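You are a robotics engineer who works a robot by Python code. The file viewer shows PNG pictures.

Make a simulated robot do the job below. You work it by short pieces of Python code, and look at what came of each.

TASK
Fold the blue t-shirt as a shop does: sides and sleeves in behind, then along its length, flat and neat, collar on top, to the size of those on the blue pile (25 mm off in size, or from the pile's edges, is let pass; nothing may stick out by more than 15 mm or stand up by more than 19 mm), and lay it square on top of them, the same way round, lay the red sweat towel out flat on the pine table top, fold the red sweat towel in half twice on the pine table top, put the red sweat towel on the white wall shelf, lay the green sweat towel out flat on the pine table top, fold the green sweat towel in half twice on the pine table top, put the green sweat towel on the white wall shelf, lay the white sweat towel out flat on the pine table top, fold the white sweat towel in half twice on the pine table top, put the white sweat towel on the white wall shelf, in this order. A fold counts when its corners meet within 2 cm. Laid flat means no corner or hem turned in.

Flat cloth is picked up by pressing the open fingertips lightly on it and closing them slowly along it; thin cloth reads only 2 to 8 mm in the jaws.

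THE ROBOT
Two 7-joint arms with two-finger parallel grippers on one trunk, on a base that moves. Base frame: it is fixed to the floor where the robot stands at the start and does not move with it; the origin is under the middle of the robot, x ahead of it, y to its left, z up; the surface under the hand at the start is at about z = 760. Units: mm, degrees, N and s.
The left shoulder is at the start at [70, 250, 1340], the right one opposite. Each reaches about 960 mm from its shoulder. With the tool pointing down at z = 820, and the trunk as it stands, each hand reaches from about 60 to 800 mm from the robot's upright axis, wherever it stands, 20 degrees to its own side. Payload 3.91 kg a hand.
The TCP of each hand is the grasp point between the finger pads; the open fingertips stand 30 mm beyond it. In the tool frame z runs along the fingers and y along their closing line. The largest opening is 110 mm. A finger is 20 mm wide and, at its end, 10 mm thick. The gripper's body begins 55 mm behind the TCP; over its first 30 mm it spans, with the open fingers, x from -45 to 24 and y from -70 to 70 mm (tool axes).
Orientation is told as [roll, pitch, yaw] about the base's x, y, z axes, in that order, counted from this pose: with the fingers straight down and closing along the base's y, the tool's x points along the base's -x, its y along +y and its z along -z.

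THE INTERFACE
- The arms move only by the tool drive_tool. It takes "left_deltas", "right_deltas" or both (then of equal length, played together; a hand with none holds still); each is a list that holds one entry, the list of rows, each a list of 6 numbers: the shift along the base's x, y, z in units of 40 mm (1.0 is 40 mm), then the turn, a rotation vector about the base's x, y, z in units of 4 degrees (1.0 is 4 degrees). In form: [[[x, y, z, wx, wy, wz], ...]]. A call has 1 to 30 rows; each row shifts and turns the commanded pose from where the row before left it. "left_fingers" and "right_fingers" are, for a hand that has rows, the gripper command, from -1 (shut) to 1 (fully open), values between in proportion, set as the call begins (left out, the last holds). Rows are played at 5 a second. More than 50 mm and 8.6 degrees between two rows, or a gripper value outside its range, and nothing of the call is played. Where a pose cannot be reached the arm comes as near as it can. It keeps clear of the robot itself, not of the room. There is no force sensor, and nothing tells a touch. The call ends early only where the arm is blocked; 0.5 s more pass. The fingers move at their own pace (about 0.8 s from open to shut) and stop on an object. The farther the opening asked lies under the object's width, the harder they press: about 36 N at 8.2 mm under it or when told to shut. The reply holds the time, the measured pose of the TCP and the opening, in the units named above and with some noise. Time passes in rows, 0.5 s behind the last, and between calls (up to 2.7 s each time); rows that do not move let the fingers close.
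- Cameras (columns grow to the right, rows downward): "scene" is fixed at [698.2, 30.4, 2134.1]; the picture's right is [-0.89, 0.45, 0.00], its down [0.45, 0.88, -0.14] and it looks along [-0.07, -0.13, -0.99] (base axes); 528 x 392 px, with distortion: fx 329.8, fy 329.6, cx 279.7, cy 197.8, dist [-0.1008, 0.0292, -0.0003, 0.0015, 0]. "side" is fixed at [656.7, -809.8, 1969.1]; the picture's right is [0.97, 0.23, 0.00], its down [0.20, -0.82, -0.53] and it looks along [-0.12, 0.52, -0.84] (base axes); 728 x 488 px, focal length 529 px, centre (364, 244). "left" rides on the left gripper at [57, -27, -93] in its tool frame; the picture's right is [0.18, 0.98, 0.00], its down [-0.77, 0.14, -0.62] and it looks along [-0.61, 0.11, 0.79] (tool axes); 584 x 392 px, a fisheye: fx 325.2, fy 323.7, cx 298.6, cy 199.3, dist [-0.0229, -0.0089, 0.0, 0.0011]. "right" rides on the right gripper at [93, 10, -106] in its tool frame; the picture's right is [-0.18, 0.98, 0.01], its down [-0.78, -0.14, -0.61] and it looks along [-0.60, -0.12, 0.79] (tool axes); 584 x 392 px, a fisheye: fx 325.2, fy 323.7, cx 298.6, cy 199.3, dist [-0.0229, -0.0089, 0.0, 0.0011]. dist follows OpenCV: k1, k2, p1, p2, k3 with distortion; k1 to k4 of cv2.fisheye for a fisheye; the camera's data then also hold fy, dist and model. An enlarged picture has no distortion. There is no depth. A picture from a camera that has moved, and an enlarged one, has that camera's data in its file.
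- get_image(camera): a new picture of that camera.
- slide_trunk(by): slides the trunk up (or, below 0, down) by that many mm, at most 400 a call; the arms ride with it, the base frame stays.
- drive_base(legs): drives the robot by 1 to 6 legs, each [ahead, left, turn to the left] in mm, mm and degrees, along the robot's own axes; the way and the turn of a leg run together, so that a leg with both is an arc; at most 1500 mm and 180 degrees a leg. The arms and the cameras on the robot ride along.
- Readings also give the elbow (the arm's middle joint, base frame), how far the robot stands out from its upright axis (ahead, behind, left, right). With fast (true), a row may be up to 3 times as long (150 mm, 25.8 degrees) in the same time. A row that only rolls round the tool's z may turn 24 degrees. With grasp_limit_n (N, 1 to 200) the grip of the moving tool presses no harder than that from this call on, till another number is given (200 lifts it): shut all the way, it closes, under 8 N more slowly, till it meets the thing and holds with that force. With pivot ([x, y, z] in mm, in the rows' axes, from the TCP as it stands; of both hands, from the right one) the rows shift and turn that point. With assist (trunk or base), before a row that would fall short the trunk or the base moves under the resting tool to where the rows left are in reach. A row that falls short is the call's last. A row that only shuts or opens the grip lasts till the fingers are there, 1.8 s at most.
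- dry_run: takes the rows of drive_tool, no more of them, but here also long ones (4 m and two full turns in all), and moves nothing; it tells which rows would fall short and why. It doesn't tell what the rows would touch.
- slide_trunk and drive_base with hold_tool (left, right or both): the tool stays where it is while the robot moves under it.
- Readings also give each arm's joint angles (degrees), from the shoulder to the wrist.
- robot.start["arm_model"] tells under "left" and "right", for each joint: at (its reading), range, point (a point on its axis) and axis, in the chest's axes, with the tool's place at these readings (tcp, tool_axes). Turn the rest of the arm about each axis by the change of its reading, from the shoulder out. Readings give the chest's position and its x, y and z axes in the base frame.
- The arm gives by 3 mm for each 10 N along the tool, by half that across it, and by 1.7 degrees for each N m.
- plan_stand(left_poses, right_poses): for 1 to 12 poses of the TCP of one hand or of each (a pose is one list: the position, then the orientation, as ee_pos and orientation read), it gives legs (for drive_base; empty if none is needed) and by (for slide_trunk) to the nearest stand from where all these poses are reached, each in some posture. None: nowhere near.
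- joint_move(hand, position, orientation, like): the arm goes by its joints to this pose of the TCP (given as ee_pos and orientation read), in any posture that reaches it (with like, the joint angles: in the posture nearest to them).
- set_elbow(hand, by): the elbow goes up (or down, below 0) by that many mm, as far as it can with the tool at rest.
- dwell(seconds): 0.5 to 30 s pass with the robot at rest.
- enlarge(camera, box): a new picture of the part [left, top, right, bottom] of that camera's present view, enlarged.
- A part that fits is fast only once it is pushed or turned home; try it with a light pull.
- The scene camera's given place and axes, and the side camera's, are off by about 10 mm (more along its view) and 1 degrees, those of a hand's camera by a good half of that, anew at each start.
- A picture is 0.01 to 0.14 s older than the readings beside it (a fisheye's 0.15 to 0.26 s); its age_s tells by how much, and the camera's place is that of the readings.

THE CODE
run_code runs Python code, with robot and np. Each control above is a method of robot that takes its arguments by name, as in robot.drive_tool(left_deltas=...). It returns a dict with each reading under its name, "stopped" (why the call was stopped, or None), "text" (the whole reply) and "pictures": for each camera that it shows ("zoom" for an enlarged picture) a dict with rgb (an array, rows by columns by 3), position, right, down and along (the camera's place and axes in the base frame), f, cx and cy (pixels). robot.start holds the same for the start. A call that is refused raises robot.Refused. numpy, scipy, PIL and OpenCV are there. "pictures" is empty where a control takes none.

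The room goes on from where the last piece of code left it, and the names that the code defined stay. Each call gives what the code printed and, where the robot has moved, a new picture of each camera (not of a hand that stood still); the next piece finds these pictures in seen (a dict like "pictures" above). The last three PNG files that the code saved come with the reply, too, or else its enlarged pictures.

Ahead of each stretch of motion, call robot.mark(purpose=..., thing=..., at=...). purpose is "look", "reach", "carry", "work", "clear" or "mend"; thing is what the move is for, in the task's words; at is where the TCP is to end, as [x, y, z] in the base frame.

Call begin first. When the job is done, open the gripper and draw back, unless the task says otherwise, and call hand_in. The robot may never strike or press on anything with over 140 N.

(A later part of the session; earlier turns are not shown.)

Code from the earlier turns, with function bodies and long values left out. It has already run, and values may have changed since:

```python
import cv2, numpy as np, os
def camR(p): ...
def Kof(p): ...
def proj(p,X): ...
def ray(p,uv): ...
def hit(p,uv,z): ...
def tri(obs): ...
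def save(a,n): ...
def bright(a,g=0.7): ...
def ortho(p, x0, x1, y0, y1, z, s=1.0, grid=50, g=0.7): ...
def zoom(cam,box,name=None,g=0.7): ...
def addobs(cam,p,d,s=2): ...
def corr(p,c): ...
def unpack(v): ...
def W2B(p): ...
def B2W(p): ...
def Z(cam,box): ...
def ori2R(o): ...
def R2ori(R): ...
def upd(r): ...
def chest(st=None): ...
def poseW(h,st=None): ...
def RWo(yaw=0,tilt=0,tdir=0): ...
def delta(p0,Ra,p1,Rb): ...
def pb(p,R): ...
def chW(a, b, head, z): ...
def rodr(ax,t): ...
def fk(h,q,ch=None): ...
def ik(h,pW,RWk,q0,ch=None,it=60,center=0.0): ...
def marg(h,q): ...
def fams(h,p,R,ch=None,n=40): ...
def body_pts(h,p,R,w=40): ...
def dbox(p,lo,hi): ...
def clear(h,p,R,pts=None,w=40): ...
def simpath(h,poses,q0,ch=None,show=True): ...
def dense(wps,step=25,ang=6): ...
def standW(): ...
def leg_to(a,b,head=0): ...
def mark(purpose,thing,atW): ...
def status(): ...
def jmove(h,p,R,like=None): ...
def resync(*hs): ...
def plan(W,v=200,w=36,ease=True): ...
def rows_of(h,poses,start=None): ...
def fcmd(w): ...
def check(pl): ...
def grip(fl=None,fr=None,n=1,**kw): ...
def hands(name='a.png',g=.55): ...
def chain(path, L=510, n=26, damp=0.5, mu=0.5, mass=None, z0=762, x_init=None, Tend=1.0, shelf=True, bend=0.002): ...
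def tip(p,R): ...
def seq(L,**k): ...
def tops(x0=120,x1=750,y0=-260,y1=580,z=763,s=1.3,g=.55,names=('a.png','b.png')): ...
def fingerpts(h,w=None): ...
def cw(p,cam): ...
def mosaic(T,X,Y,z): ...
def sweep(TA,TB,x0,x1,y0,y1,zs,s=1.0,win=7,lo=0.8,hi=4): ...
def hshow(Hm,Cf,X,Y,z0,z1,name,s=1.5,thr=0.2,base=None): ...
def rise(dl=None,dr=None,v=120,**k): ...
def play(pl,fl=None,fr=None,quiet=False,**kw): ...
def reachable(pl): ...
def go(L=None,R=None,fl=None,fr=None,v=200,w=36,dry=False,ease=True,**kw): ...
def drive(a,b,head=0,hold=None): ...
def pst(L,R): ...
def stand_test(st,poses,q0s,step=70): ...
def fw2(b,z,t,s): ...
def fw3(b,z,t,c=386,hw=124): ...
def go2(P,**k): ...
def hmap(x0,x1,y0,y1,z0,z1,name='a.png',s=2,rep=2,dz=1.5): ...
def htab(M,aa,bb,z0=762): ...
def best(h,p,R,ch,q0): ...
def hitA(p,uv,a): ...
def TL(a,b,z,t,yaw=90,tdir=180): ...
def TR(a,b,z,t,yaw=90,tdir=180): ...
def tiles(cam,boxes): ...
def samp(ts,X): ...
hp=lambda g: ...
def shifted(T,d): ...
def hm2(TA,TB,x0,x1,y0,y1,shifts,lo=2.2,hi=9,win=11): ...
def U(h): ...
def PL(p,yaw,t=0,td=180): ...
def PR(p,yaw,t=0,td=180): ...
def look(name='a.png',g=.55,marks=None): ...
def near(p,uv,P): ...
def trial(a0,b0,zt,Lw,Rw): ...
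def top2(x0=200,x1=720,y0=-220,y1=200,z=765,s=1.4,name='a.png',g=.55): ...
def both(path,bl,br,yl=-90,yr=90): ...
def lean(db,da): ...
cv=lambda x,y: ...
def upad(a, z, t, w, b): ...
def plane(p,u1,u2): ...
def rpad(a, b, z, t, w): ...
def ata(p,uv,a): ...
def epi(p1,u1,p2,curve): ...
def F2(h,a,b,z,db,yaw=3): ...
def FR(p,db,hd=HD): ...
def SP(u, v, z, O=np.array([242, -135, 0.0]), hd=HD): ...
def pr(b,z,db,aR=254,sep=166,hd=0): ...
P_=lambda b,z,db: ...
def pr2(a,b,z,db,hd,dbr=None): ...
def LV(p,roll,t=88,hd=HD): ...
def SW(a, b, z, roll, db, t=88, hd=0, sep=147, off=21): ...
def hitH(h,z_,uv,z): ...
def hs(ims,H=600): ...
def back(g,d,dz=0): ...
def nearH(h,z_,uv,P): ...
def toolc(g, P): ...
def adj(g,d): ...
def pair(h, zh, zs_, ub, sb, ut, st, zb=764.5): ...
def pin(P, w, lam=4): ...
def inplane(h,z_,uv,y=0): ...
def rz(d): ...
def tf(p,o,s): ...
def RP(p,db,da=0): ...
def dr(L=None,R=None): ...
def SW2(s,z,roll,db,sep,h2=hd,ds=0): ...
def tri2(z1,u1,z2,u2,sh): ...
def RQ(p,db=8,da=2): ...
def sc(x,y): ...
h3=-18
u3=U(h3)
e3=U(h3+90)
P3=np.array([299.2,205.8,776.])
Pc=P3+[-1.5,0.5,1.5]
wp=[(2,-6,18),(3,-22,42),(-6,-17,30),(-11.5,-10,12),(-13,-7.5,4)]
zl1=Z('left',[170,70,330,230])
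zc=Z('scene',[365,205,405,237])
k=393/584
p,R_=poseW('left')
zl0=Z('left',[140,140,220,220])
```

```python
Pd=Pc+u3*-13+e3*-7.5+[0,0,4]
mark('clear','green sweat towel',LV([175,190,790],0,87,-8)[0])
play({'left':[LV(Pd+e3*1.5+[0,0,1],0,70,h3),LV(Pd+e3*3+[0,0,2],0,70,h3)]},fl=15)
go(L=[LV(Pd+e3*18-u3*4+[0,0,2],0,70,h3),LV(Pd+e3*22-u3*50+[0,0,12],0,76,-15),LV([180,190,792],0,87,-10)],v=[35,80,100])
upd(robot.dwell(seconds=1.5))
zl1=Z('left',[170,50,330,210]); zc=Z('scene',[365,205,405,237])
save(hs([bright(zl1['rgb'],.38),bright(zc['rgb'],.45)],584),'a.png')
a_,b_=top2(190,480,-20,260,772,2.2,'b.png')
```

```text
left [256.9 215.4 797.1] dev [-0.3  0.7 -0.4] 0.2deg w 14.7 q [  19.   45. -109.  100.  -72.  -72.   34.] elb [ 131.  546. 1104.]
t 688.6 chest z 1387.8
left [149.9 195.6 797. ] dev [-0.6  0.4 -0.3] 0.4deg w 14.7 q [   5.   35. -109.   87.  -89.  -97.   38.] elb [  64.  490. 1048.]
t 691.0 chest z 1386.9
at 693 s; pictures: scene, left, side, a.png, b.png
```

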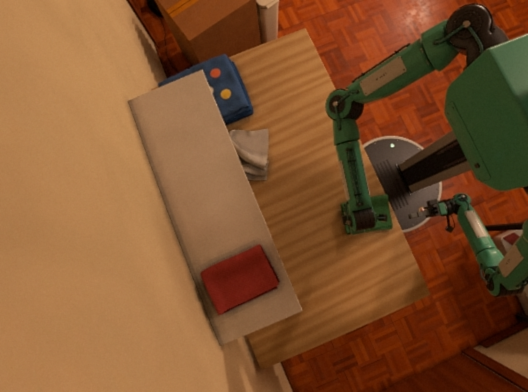

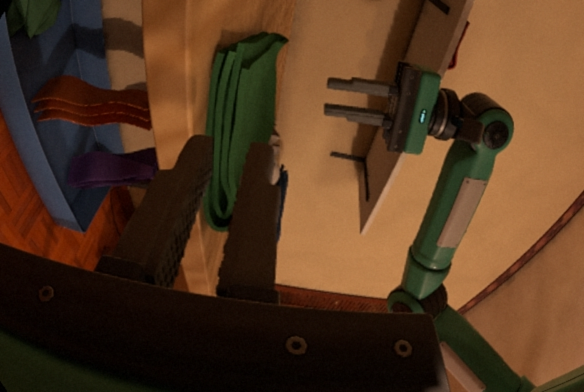

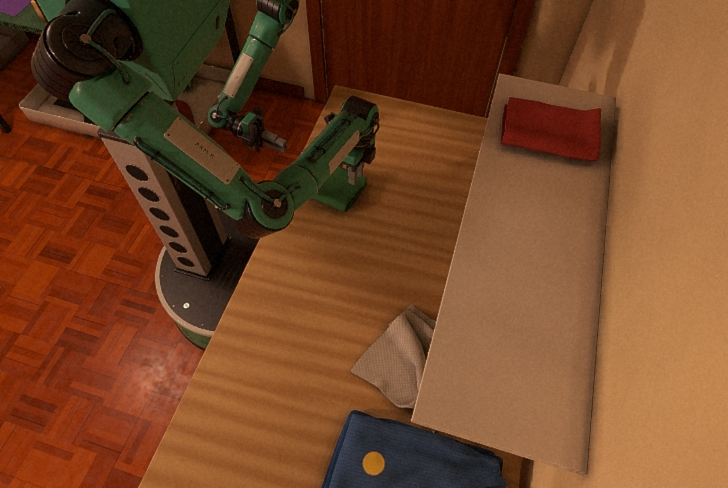

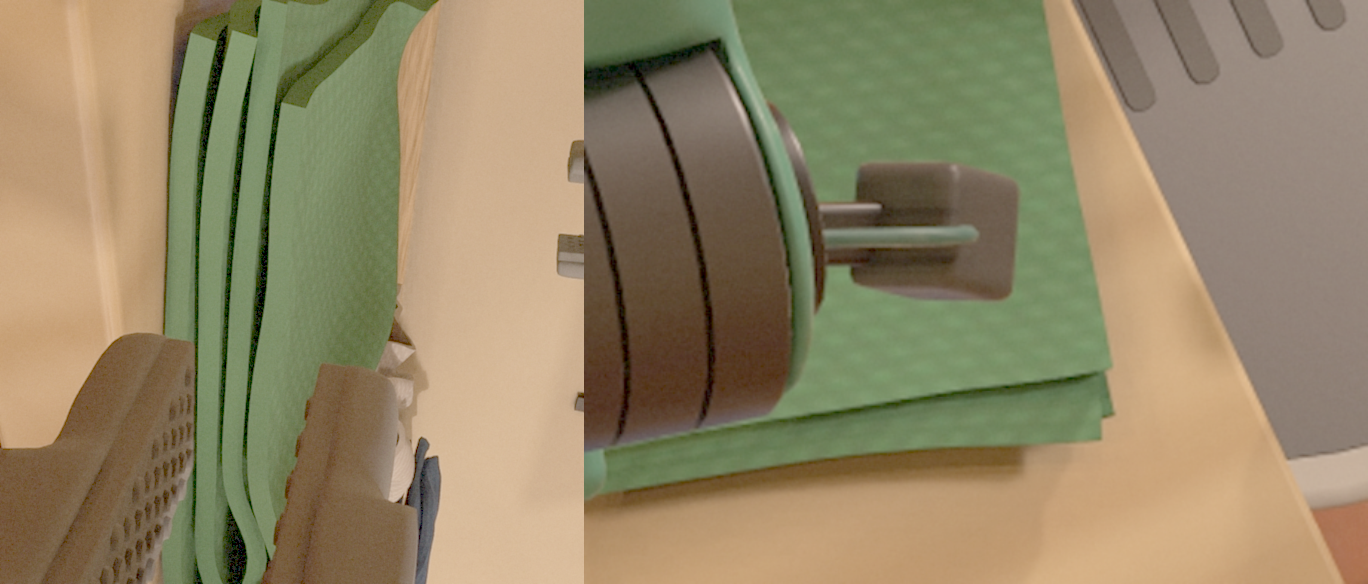

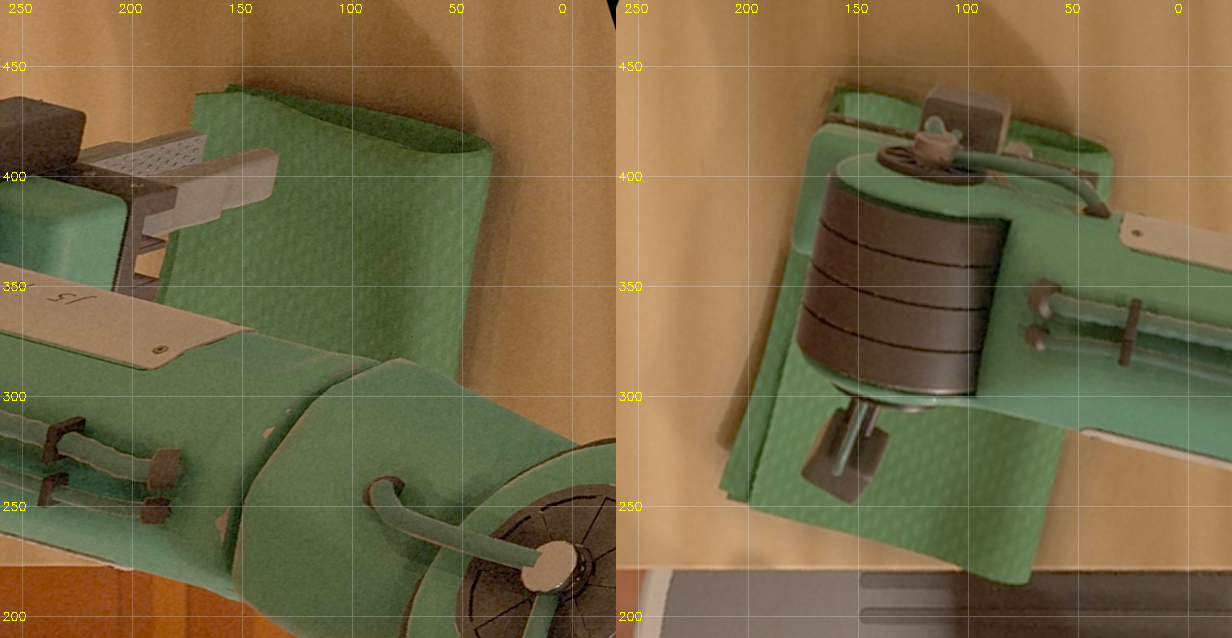

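```python
def RS(p,yaw): return PR(p,yaw,5,yaw)
mark('work','green sweat towel',RS([247,137,776.5],0)[0])
go(L=[LV([168,160,776],0,88,-3),LV([165,141,770],0,88,0)],R=[RS([335,124,830],-13),RS([298,134,803],-14)],fl=50,fr=66,v=130)
go(R=[RS([298,134,776.5],-14)],v=70)
go(R=[RS([272,135.5,776.5],-7),RS([247,137,776.5],0)],v=65)
zl,zr=look('a.png')
a_,b_=top2(130,480,-20,280,770,2.0,'b.png')
```

```text
left [135.  143.7 775.1] dev [0.  2.7 0.4] 0.5deg w 49.7 q [  -2.   24. -102.   77.  -88. -101.   37.] elb [  24.  422. 1014.]
right [301.4 132.7 832.4] dev [ 0.9 -0.7  0.5] 0.4deg w 65.9 q [ 38.   5. -91.  89.  43. -84. 100.] elb [ 285. -238. 1070.]
t 694.4 chest z 1387.1
right [301.1 132.7 807.2] dev [ 0.6 -0.6  1.8] 0.4deg w 65.8 q [ 36.   4. -91.  86.  42. -82.  99.] elb [ 277. -234. 1064.]
t 695.1 chest z 1387.1
right [251.2 136.4 807.4] dev [ 1.5 -0.6  2. ] 0.2deg w 65.7 q [ 36.   4. -97.  90.  41. -82.  93.] elb [ 276. -229. 1062.]
t 696.5 chest z 1386.9
at 696 s; pictures: scene, right, left, side, a.png, b.png
```

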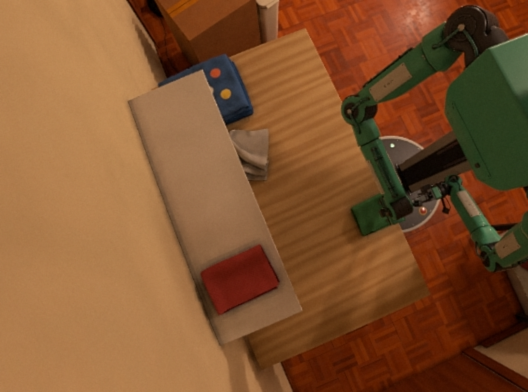

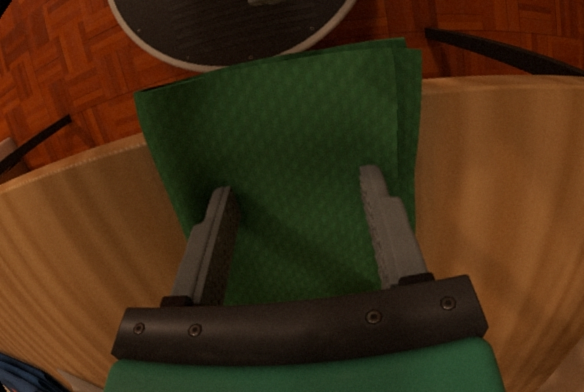

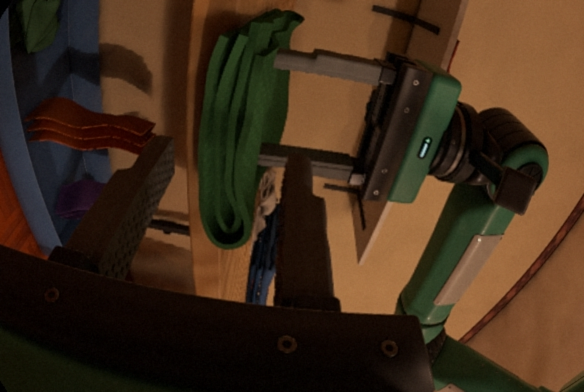

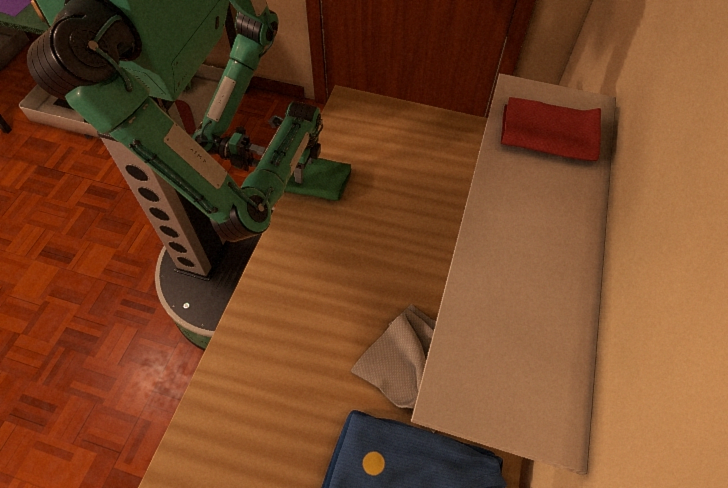

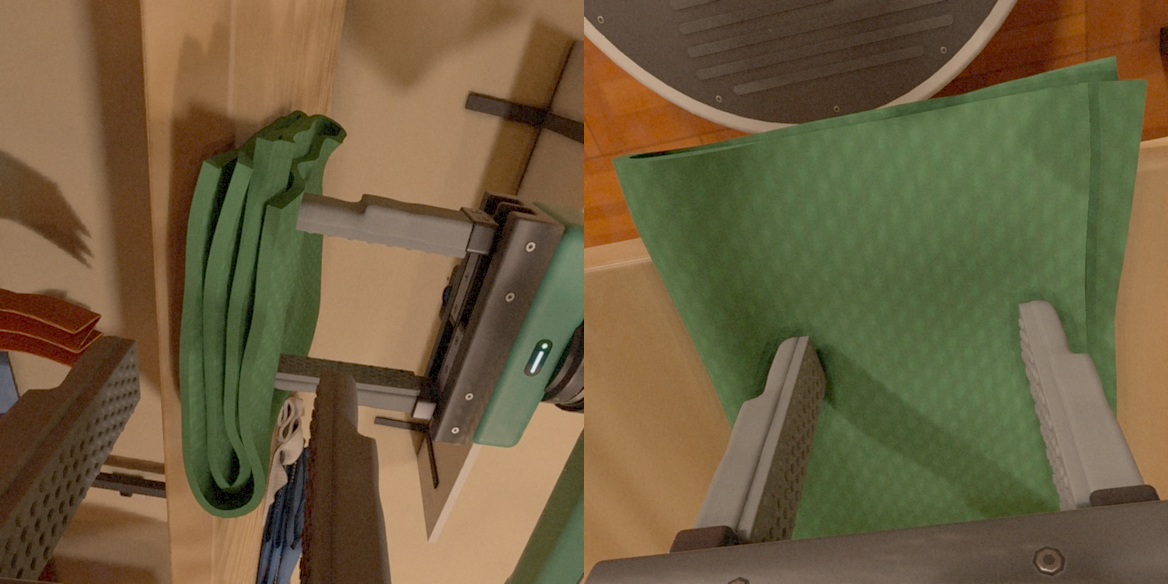

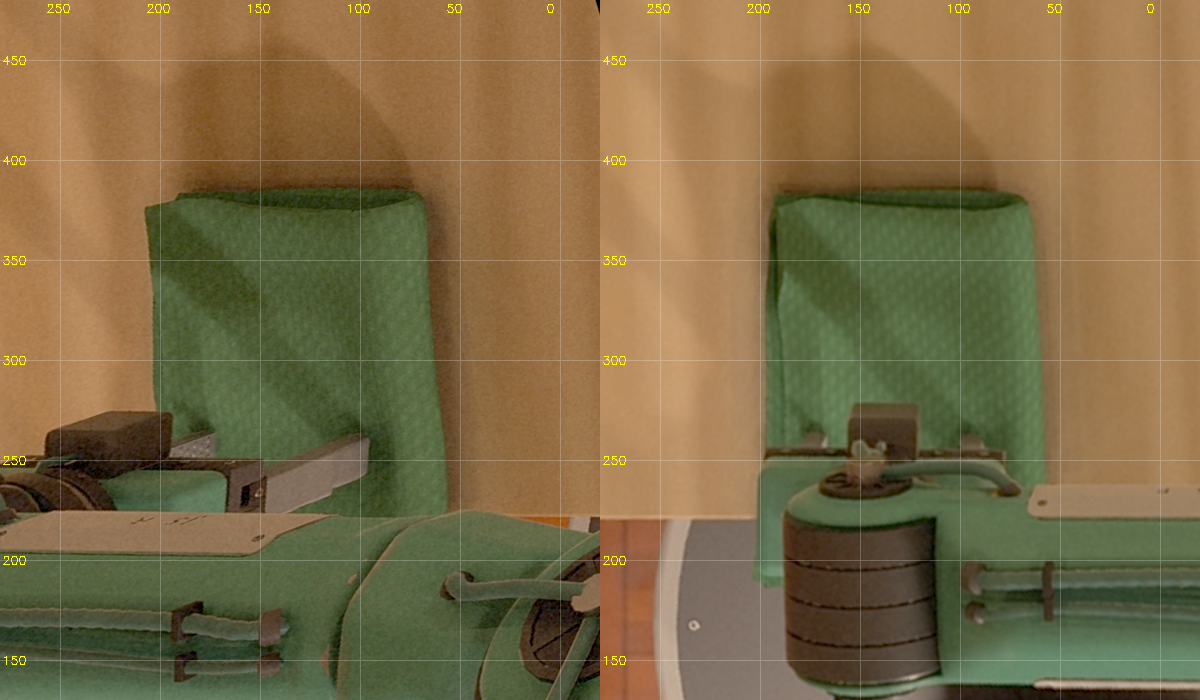

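```python
for uv in [(180,380),(186,290),(265,380),(272,300)]: print(uv,ata(zl,uv,193))
g=LV([217,142,768.5],0,88,0)
mark('reach','green sweat towel',g[0])
go(L=[LV([185,142,768.5],0,88,0),g],v=60)
zl,zr=look('a.png')
```

```text
(180, 380) [193.  124.6 750.3]
(186, 290) [193.  157.8 752.5]
(265, 380) [193.  130.6 779.5]
(272, 300) [193.  159.8 778.9]
left [186.5 145.1 773.5] dev [-0.5  3.1  0.3] 0.5deg w 49.7 q [  1.  25. -99.  78. -86. -97.  37.] elb [  48.  428. 1016.]
t 698.1 chest z 1386.9
at 698 s; pictures: scene, left, side, a.png
```

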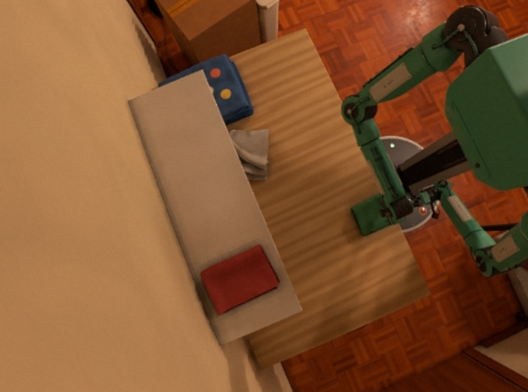

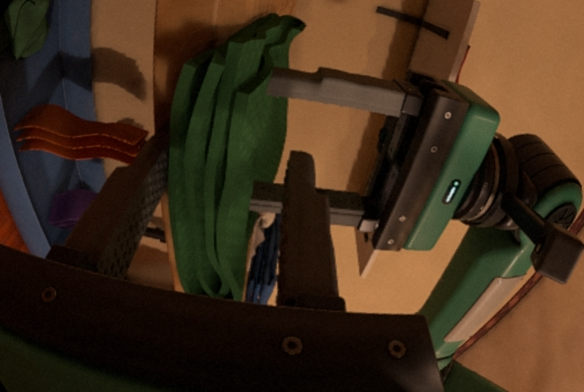

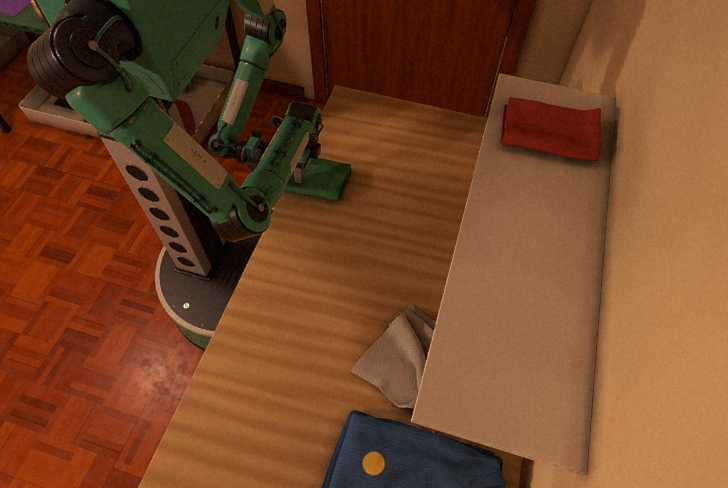

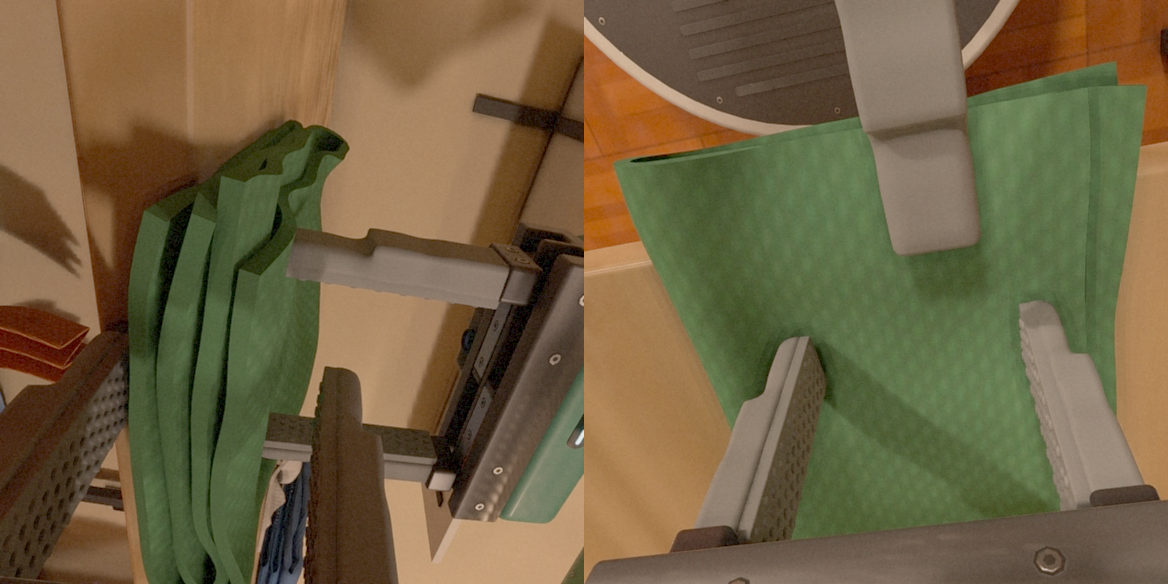

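```python
grip(fl=0,n=4,grasp_limit_n=30); resync('left')
Rw=[RS([254,135,815],0),PR([300,20,900],10,3,0),PR([360,-210,960],30,0,0)]
mark('clear','green sweat towel',Rw[-1][0])
go(R=Rw,v=[110,240,240])
zs=Z('side',[340,295,450,420]); zc=Z('scene',[215,118,285,190]); zr=Z('right',[40,150,330,330])
save(bright(zs['rgb'],.55),'a.png'); save(bright(zc['rgb'],.55),'b.png'); save(bright(zr['rgb'],.55),'c.png')
```

```text
left [186.7 144.6 773.1] dev [-0.3  2.6 -0.1] 0.6deg w 10.2 q [  1.  25. -99.  79. -86. -96.  37.] elb [  48.  428. 1016.]
t 700.4 chest z 1386.9
right [ 360.3 -210.3  989.6] dev [ 0.3 -0.3  0.6] 0.4deg w 65.9 q [ 58.  58. -91. 127.  59. -79.  43.] elb [ 237. -549. 1263.]
t 704.2 chest z 1387.0
at 704 s; pictures: scene, right, left, side, a.png, b.png, c.png
```

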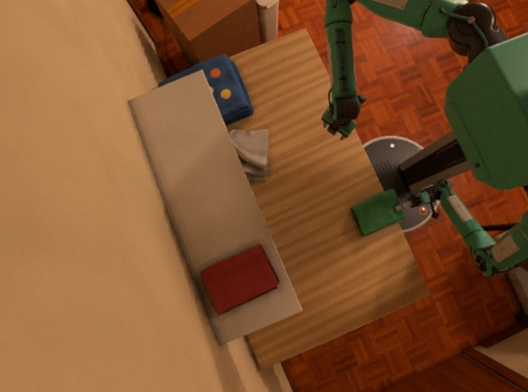

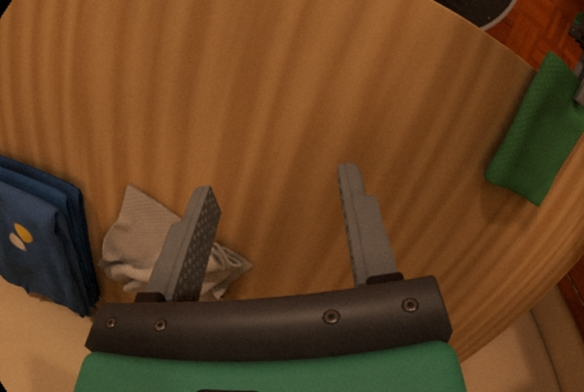

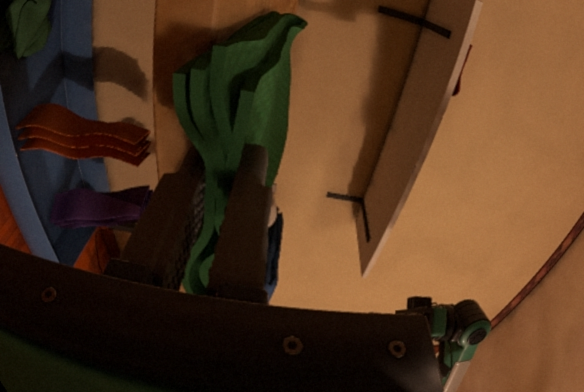

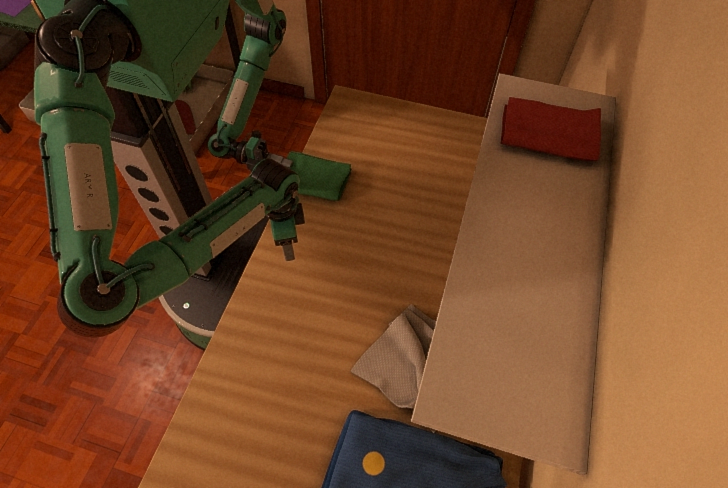

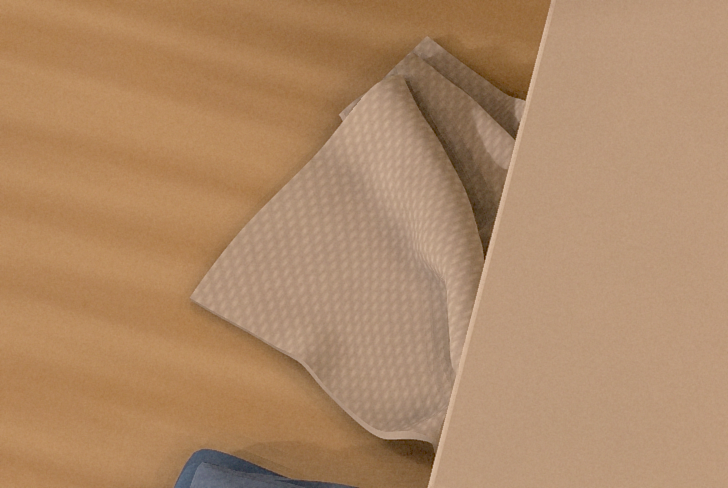

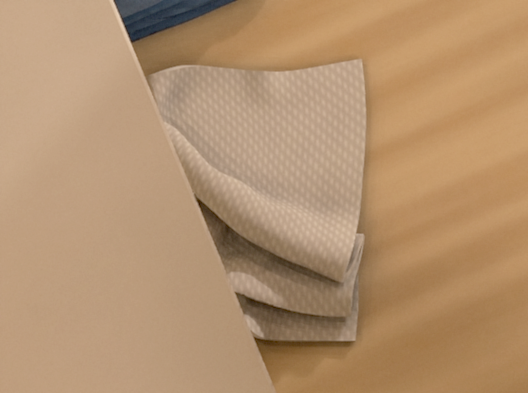

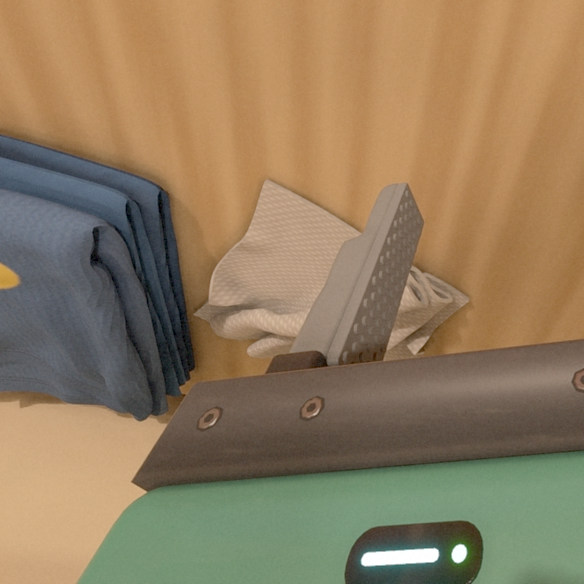

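```python
Lw=[LV([235,144,830],0,86,0),LV([292,142,925],0,78,0),LV([385,138,1020],0,74,0),LV([545,128,1180],0,72,0),LV([610,118,1295],0,72,0)]
mark('carry','green sweat towel',LV([777,-40,1140],0,78,0)[0])
go(L=Lw,v=[110,150,170,200,180])
upd(robot.slide_trunk(by=50)); resync()
drive(-28,-130,0)
u_=proj(cw(robot.start['pictures']['side'],'side'),np.array([650,-40,1260.])); zs=Z('side',[int(u_[0])-70,int(u_[1])-70,int(u_[0])+70,int(u_[1])+70])
u_=proj(cw(robot.start['pictures']['scene'],'scene'),np.array([650,-40,1260.])); zc=Z('scene',[int(u_[0])-45,int(u_[1])-42,int(u_[0])+45,int(u_[1])+42])
zl=Z('left',[20,0,360,240])
save(bright(zs['rgb'],.5),'a.png'); save(bright(zc['rgb'],.5),'b.png'); save(bright(zl['rgb'],.5),'c.png')
```

```text
left [ 581.6  119.1 1307.6] dev [ 0.1  1.1 -0.4] 0.5deg w 10.1 q [ 56.  27. -57. 126.  -0. -94. -30.] elb [ 349.  442. 1190.]
t 709.6 chest z 1386.4
left [ 579.   -38.1 1357.9] ori [ 72.4   0.3 -90. ] w 10.1 q [ 55.7  26.7 -56.7 125.6  -0.4 -94.5 -29.6] elb [ 347.   285.4 1241. ]
right [ 358.1 -367.9 1038.9] ori [ 0.2  0.4 30.1] w 65.9 q [ 58.4  57.7 -91.8 127.3  59.  -78.4  43.1] elb [ 235.2 -707.  1316. ]
stand [ -31.3 -128.9    0.1] chest z 1437.3 t 713.1 stopped None
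at 714 s; pictures: scene, right, left, side, a.png, b.png, c.png
```

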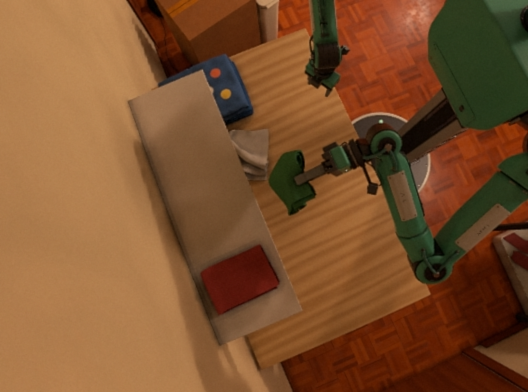

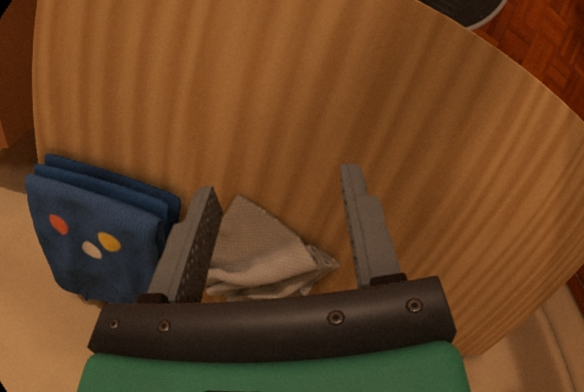

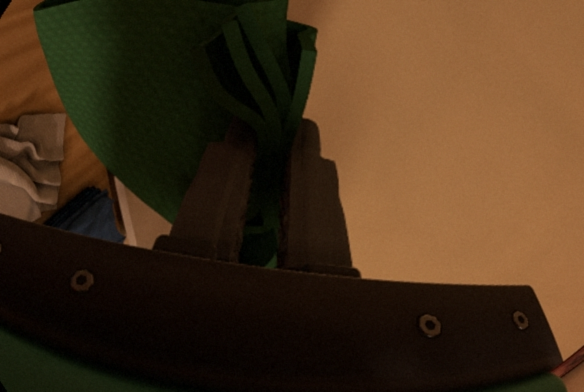

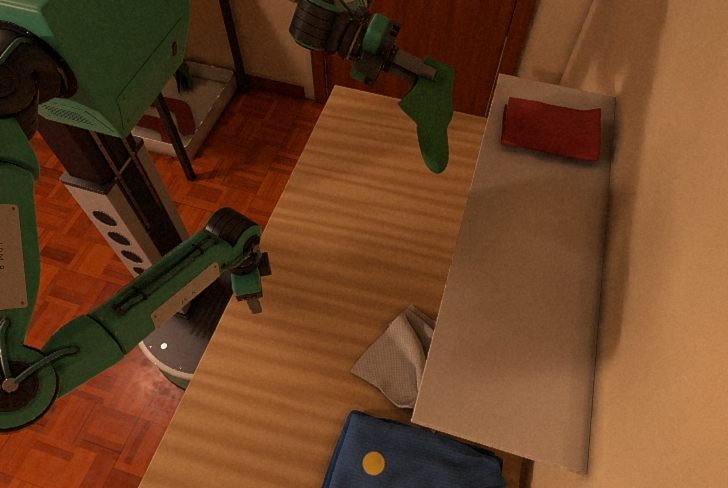

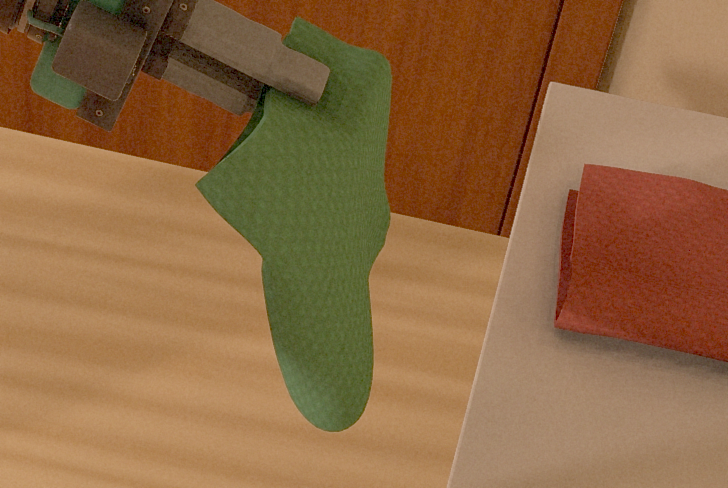

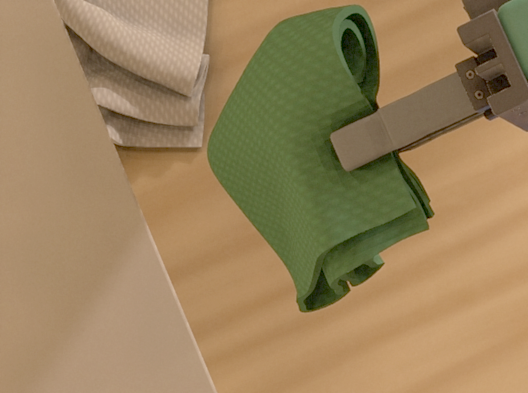

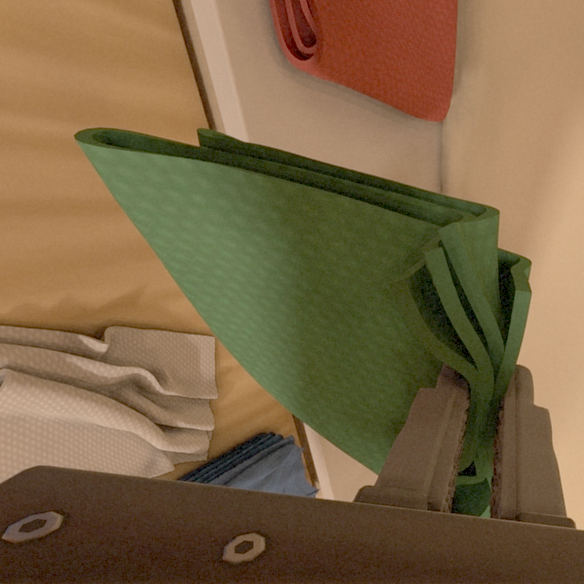

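```python
lo=tri([(zs,(337,430)),(zc,(210,150))]); print('loop low',lo)
for z in (1170,1185): print(z,hit(zl,(78,135),z),hit(zl,(200,130),z))
bS=-42; dz=float(np.clip(1176-lo[0][2],-14,4)); print('dz',dz)
Lw=[LV([800,bS,1345],0,72,-6),LV([925,bS,1325+dz],0,72,-13),LV([940,bS,1298+dz],0,72,-13)]
L2=[LV([916,bS,1279+dz],0,72,-12),LV([874,bS,1258+dz],0,73,-9),LV([836,bS,1226+dz*.7],0,74,-6)]
go(L=Lw+L2,v=[170,130,60,60,70,70])
u_=proj(cw(robot.start['pictures']['side'],'side'),np.array([880,-40,1170.])); zs=Z('side',[int(u_[0])-75,int(u_[1])-60,int(u_[0])+75,int(u_[1])+60])
u_=proj(cw(robot.start['pictures']['scene'],'scene'),np.array([880,-40,1170.])); zc=Z('scene',[int(u_[0])-55,int(u_[1])-48,int(u_[0])+55,int(u_[1])+48])
zl=Z('left',[100,0,340,150])
save(hs([bright(x['rgb'],.5) for x in (zs,zc,zl)],500),'a.png')
```

```text
loop low (array([ 661.6,  -95. , 1176.1]), [array([8.9, 2.1]), array([ 7.2, -3.3])])
1170 [ 612.9    8.7 1170. ] [ 660.6   17.9 1170. ]
1185 [ 604.8    9.6 1185. ] [ 649.1   18.1 1185. ]
dz -0.08800500119650678
left [ 807.7  -38.4 1237.7] dev [ 0.4  0.5 -0.2] 0.3deg w 10.1 q [ 54.  18. -53.  80.  -4. -49. -35.] elb [ 357.  230. 1219.]
t 719.4 chest z 1437.2
at 720 s; pictures: scene, left, side, a.png
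```

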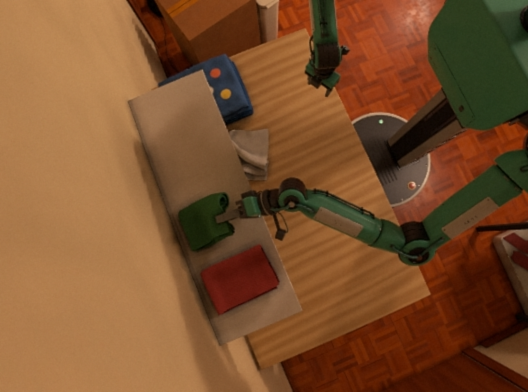

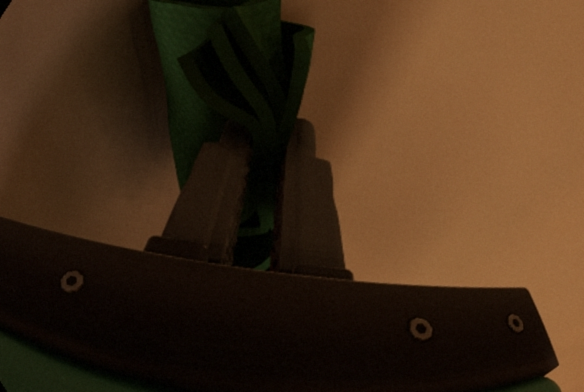

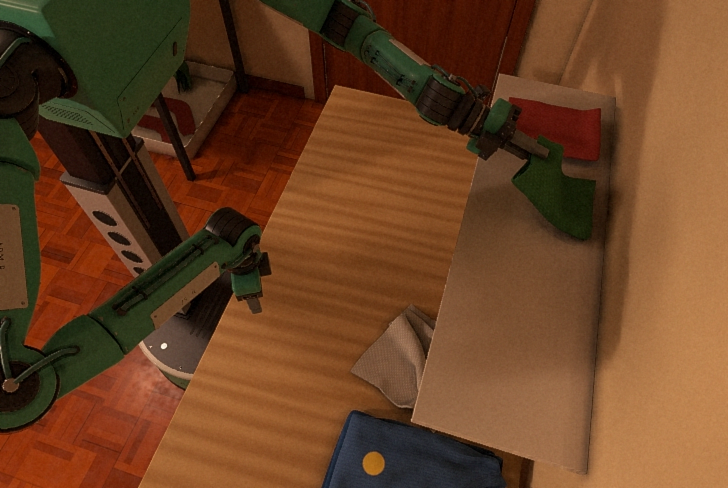

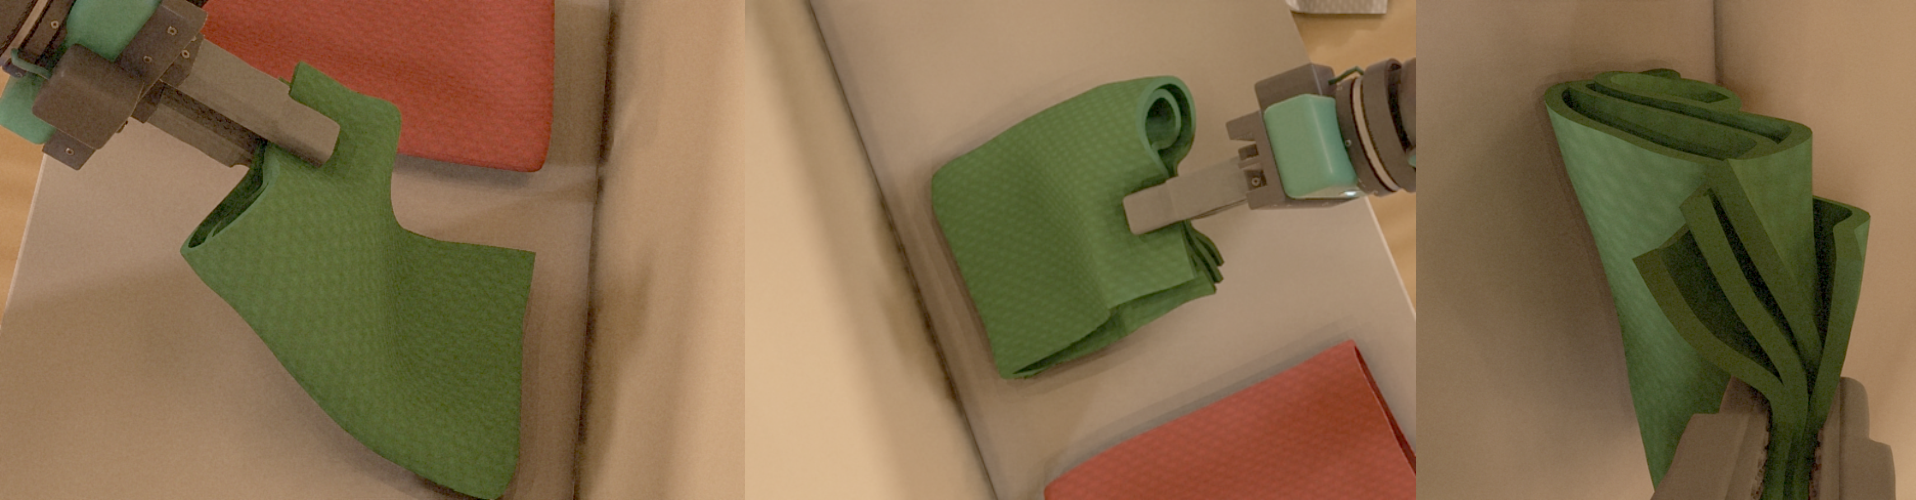

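```python
L3=[LV([808,bS,1190],0,76,-3),LV([788,bS,1163],0,78,-1),LV([781,bS,1153],0,78,0)]
go(L=L3,v=60)
u_=proj(cw(robot.start['pictures']['side'],'side'),np.array([860,-40,1140.])); zs=Z('side',[int(u_[0])-75,int(u_[1])-60,int(u_[0])+75,int(u_[1])+60])
u_=proj(cw(robot.start['pictures']['scene'],'scene'),np.array([860,-40,1140.])); zc=Z('scene',[int(u_[0])-55,int(u_[1])-48,int(u_[0])+55,int(u_[1])+48])
zl=Z('left',[130,0,370,170])
save(hs([bright(x['rgb'],.5) for x in (zs,zc,zl)],500),'a.png')
```

```text
left [ 751.7  -41.1 1162.9] dev [ 0.1  0.9 -0. ] 0.2deg w 10.1 q [ 42.  17. -52.  85. -24. -52. -23.] elb [ 305.  222. 1155.]
t 722.2 chest z 1437.2
at 722 s; pictures: scene, left, side, a.png
```

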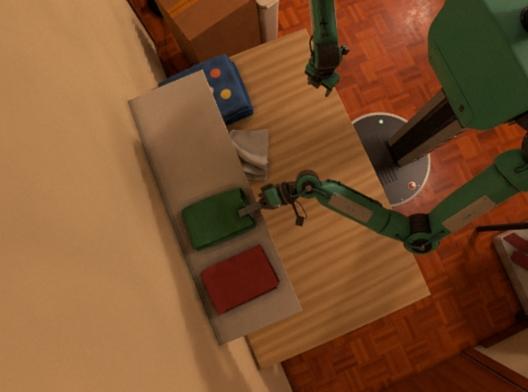

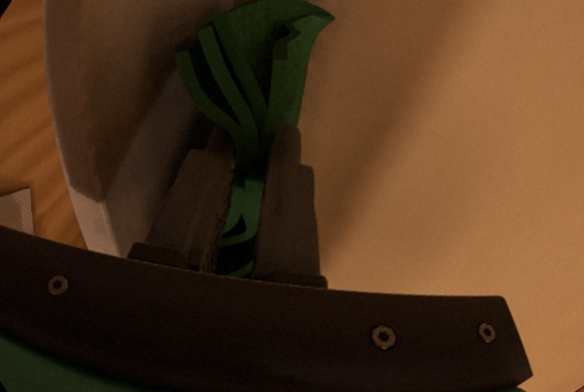

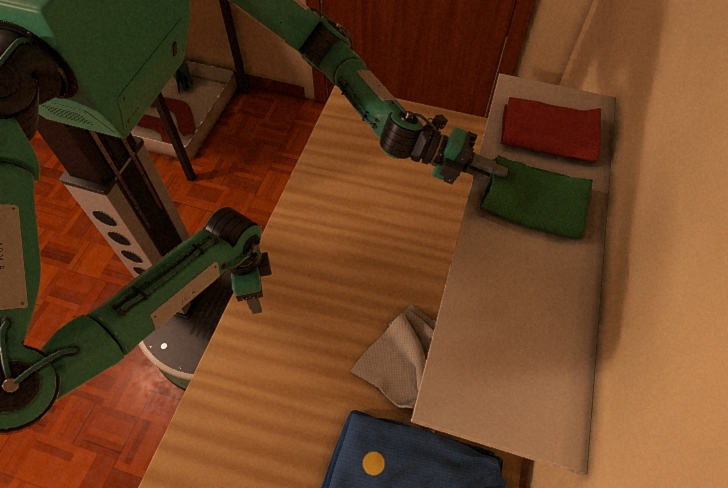

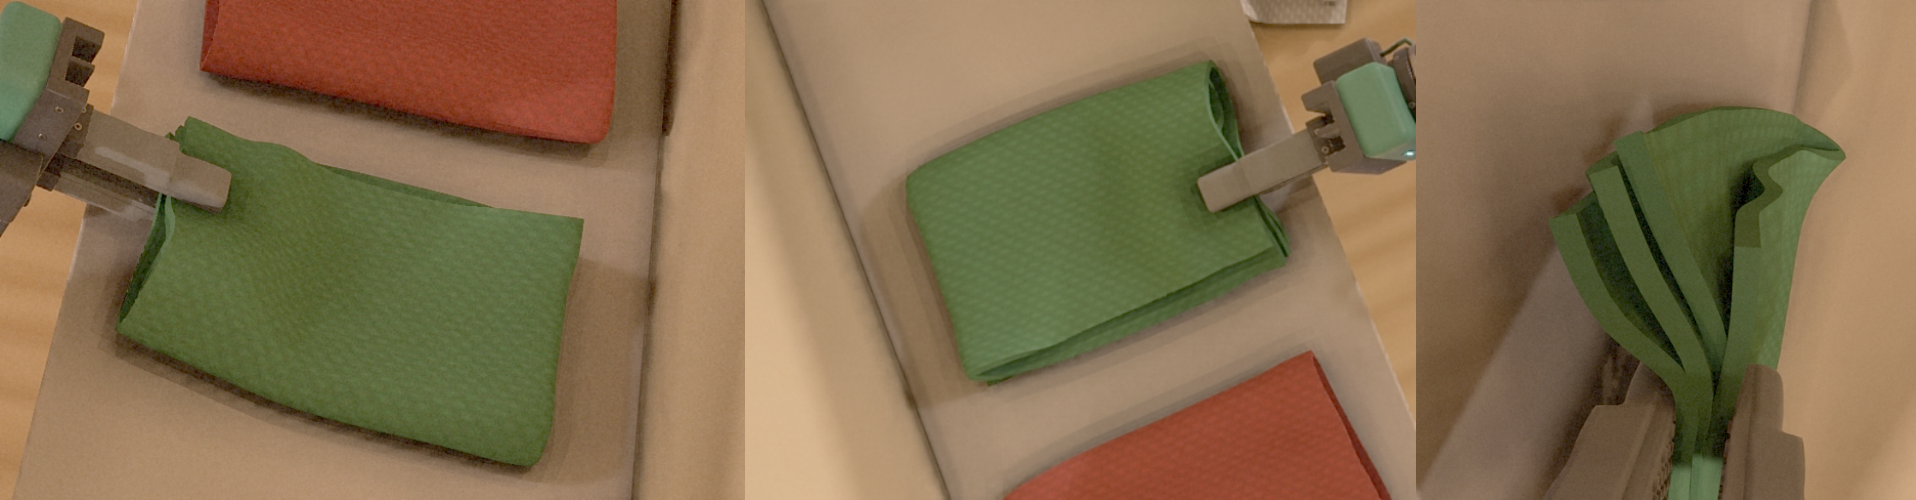

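```python
go(L=[LV([777,bS,1140],0,78,0)],v=35)
mark('clear','green sweat towel',LV([700,bS,1148],0,78,0)[0])
play({'left':[LV([777,bS,1142],0,78,0),LV([777,bS,1144],0,78,0),LV([777,bS,1144],0,78,0)]},fl=27)
go(L=[LV([745,bS,1145],0,78,0),LV([700,bS,1149],0,78,0)],v=[45,90])
u_=proj(cw(robot.start['pictures']['scene'],'scene'),np.array([760,10,1128.])); zc=Z('scene',[int(u_[0])-20,int(u_[1])-15,int(u_[0])+20,int(u_[1])+15])
zl=Z('left',[215,0,325,70]); 
save(hs([bright(x['rgb'],.45) for x in (zl,zc)],584),'a.png')
u_=proj(cw(robot.start['pictures']['scene'],'scene'),np.array([860,40,1128.])); zc2=Z('scene',[int(u_[0])-70,int(u_[1])-70,int(u_[0])+70,int(u_[1])+70])
save(ortho(zc2,700,1000,-160,260,1130,2.2,g=.55),'b.png')
```

```text
left [ 747.4  -41.6 1150.3] dev [-0.3  0.4  0.4] 0.1deg w 10.1 q [ 40.  17. -52.  85. -26. -52. -22.] elb [ 299.  221. 1150.]
t 723.0 chest z 1437.2
left [ 748.2  -41.8 1155. ] dev [0.5 0.2 1.1] 0.1deg w 26.7 q [ 41.  17. -52.  85. -26. -52. -22.] elb [ 300.  221. 1151.]
t 723.7 chest z 1437.1
left [ 670.3  -41.7 1158.3] dev [-0.3  0.3 -0.6] 0.2deg w 27.1 q [ 34.  21. -53. 100. -28. -60. -23.] elb [ 261.  250. 1131.]
t 725.7 chest z 1437.8
at 726 s; pictures: scene, left, side, a.png, b.png
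```

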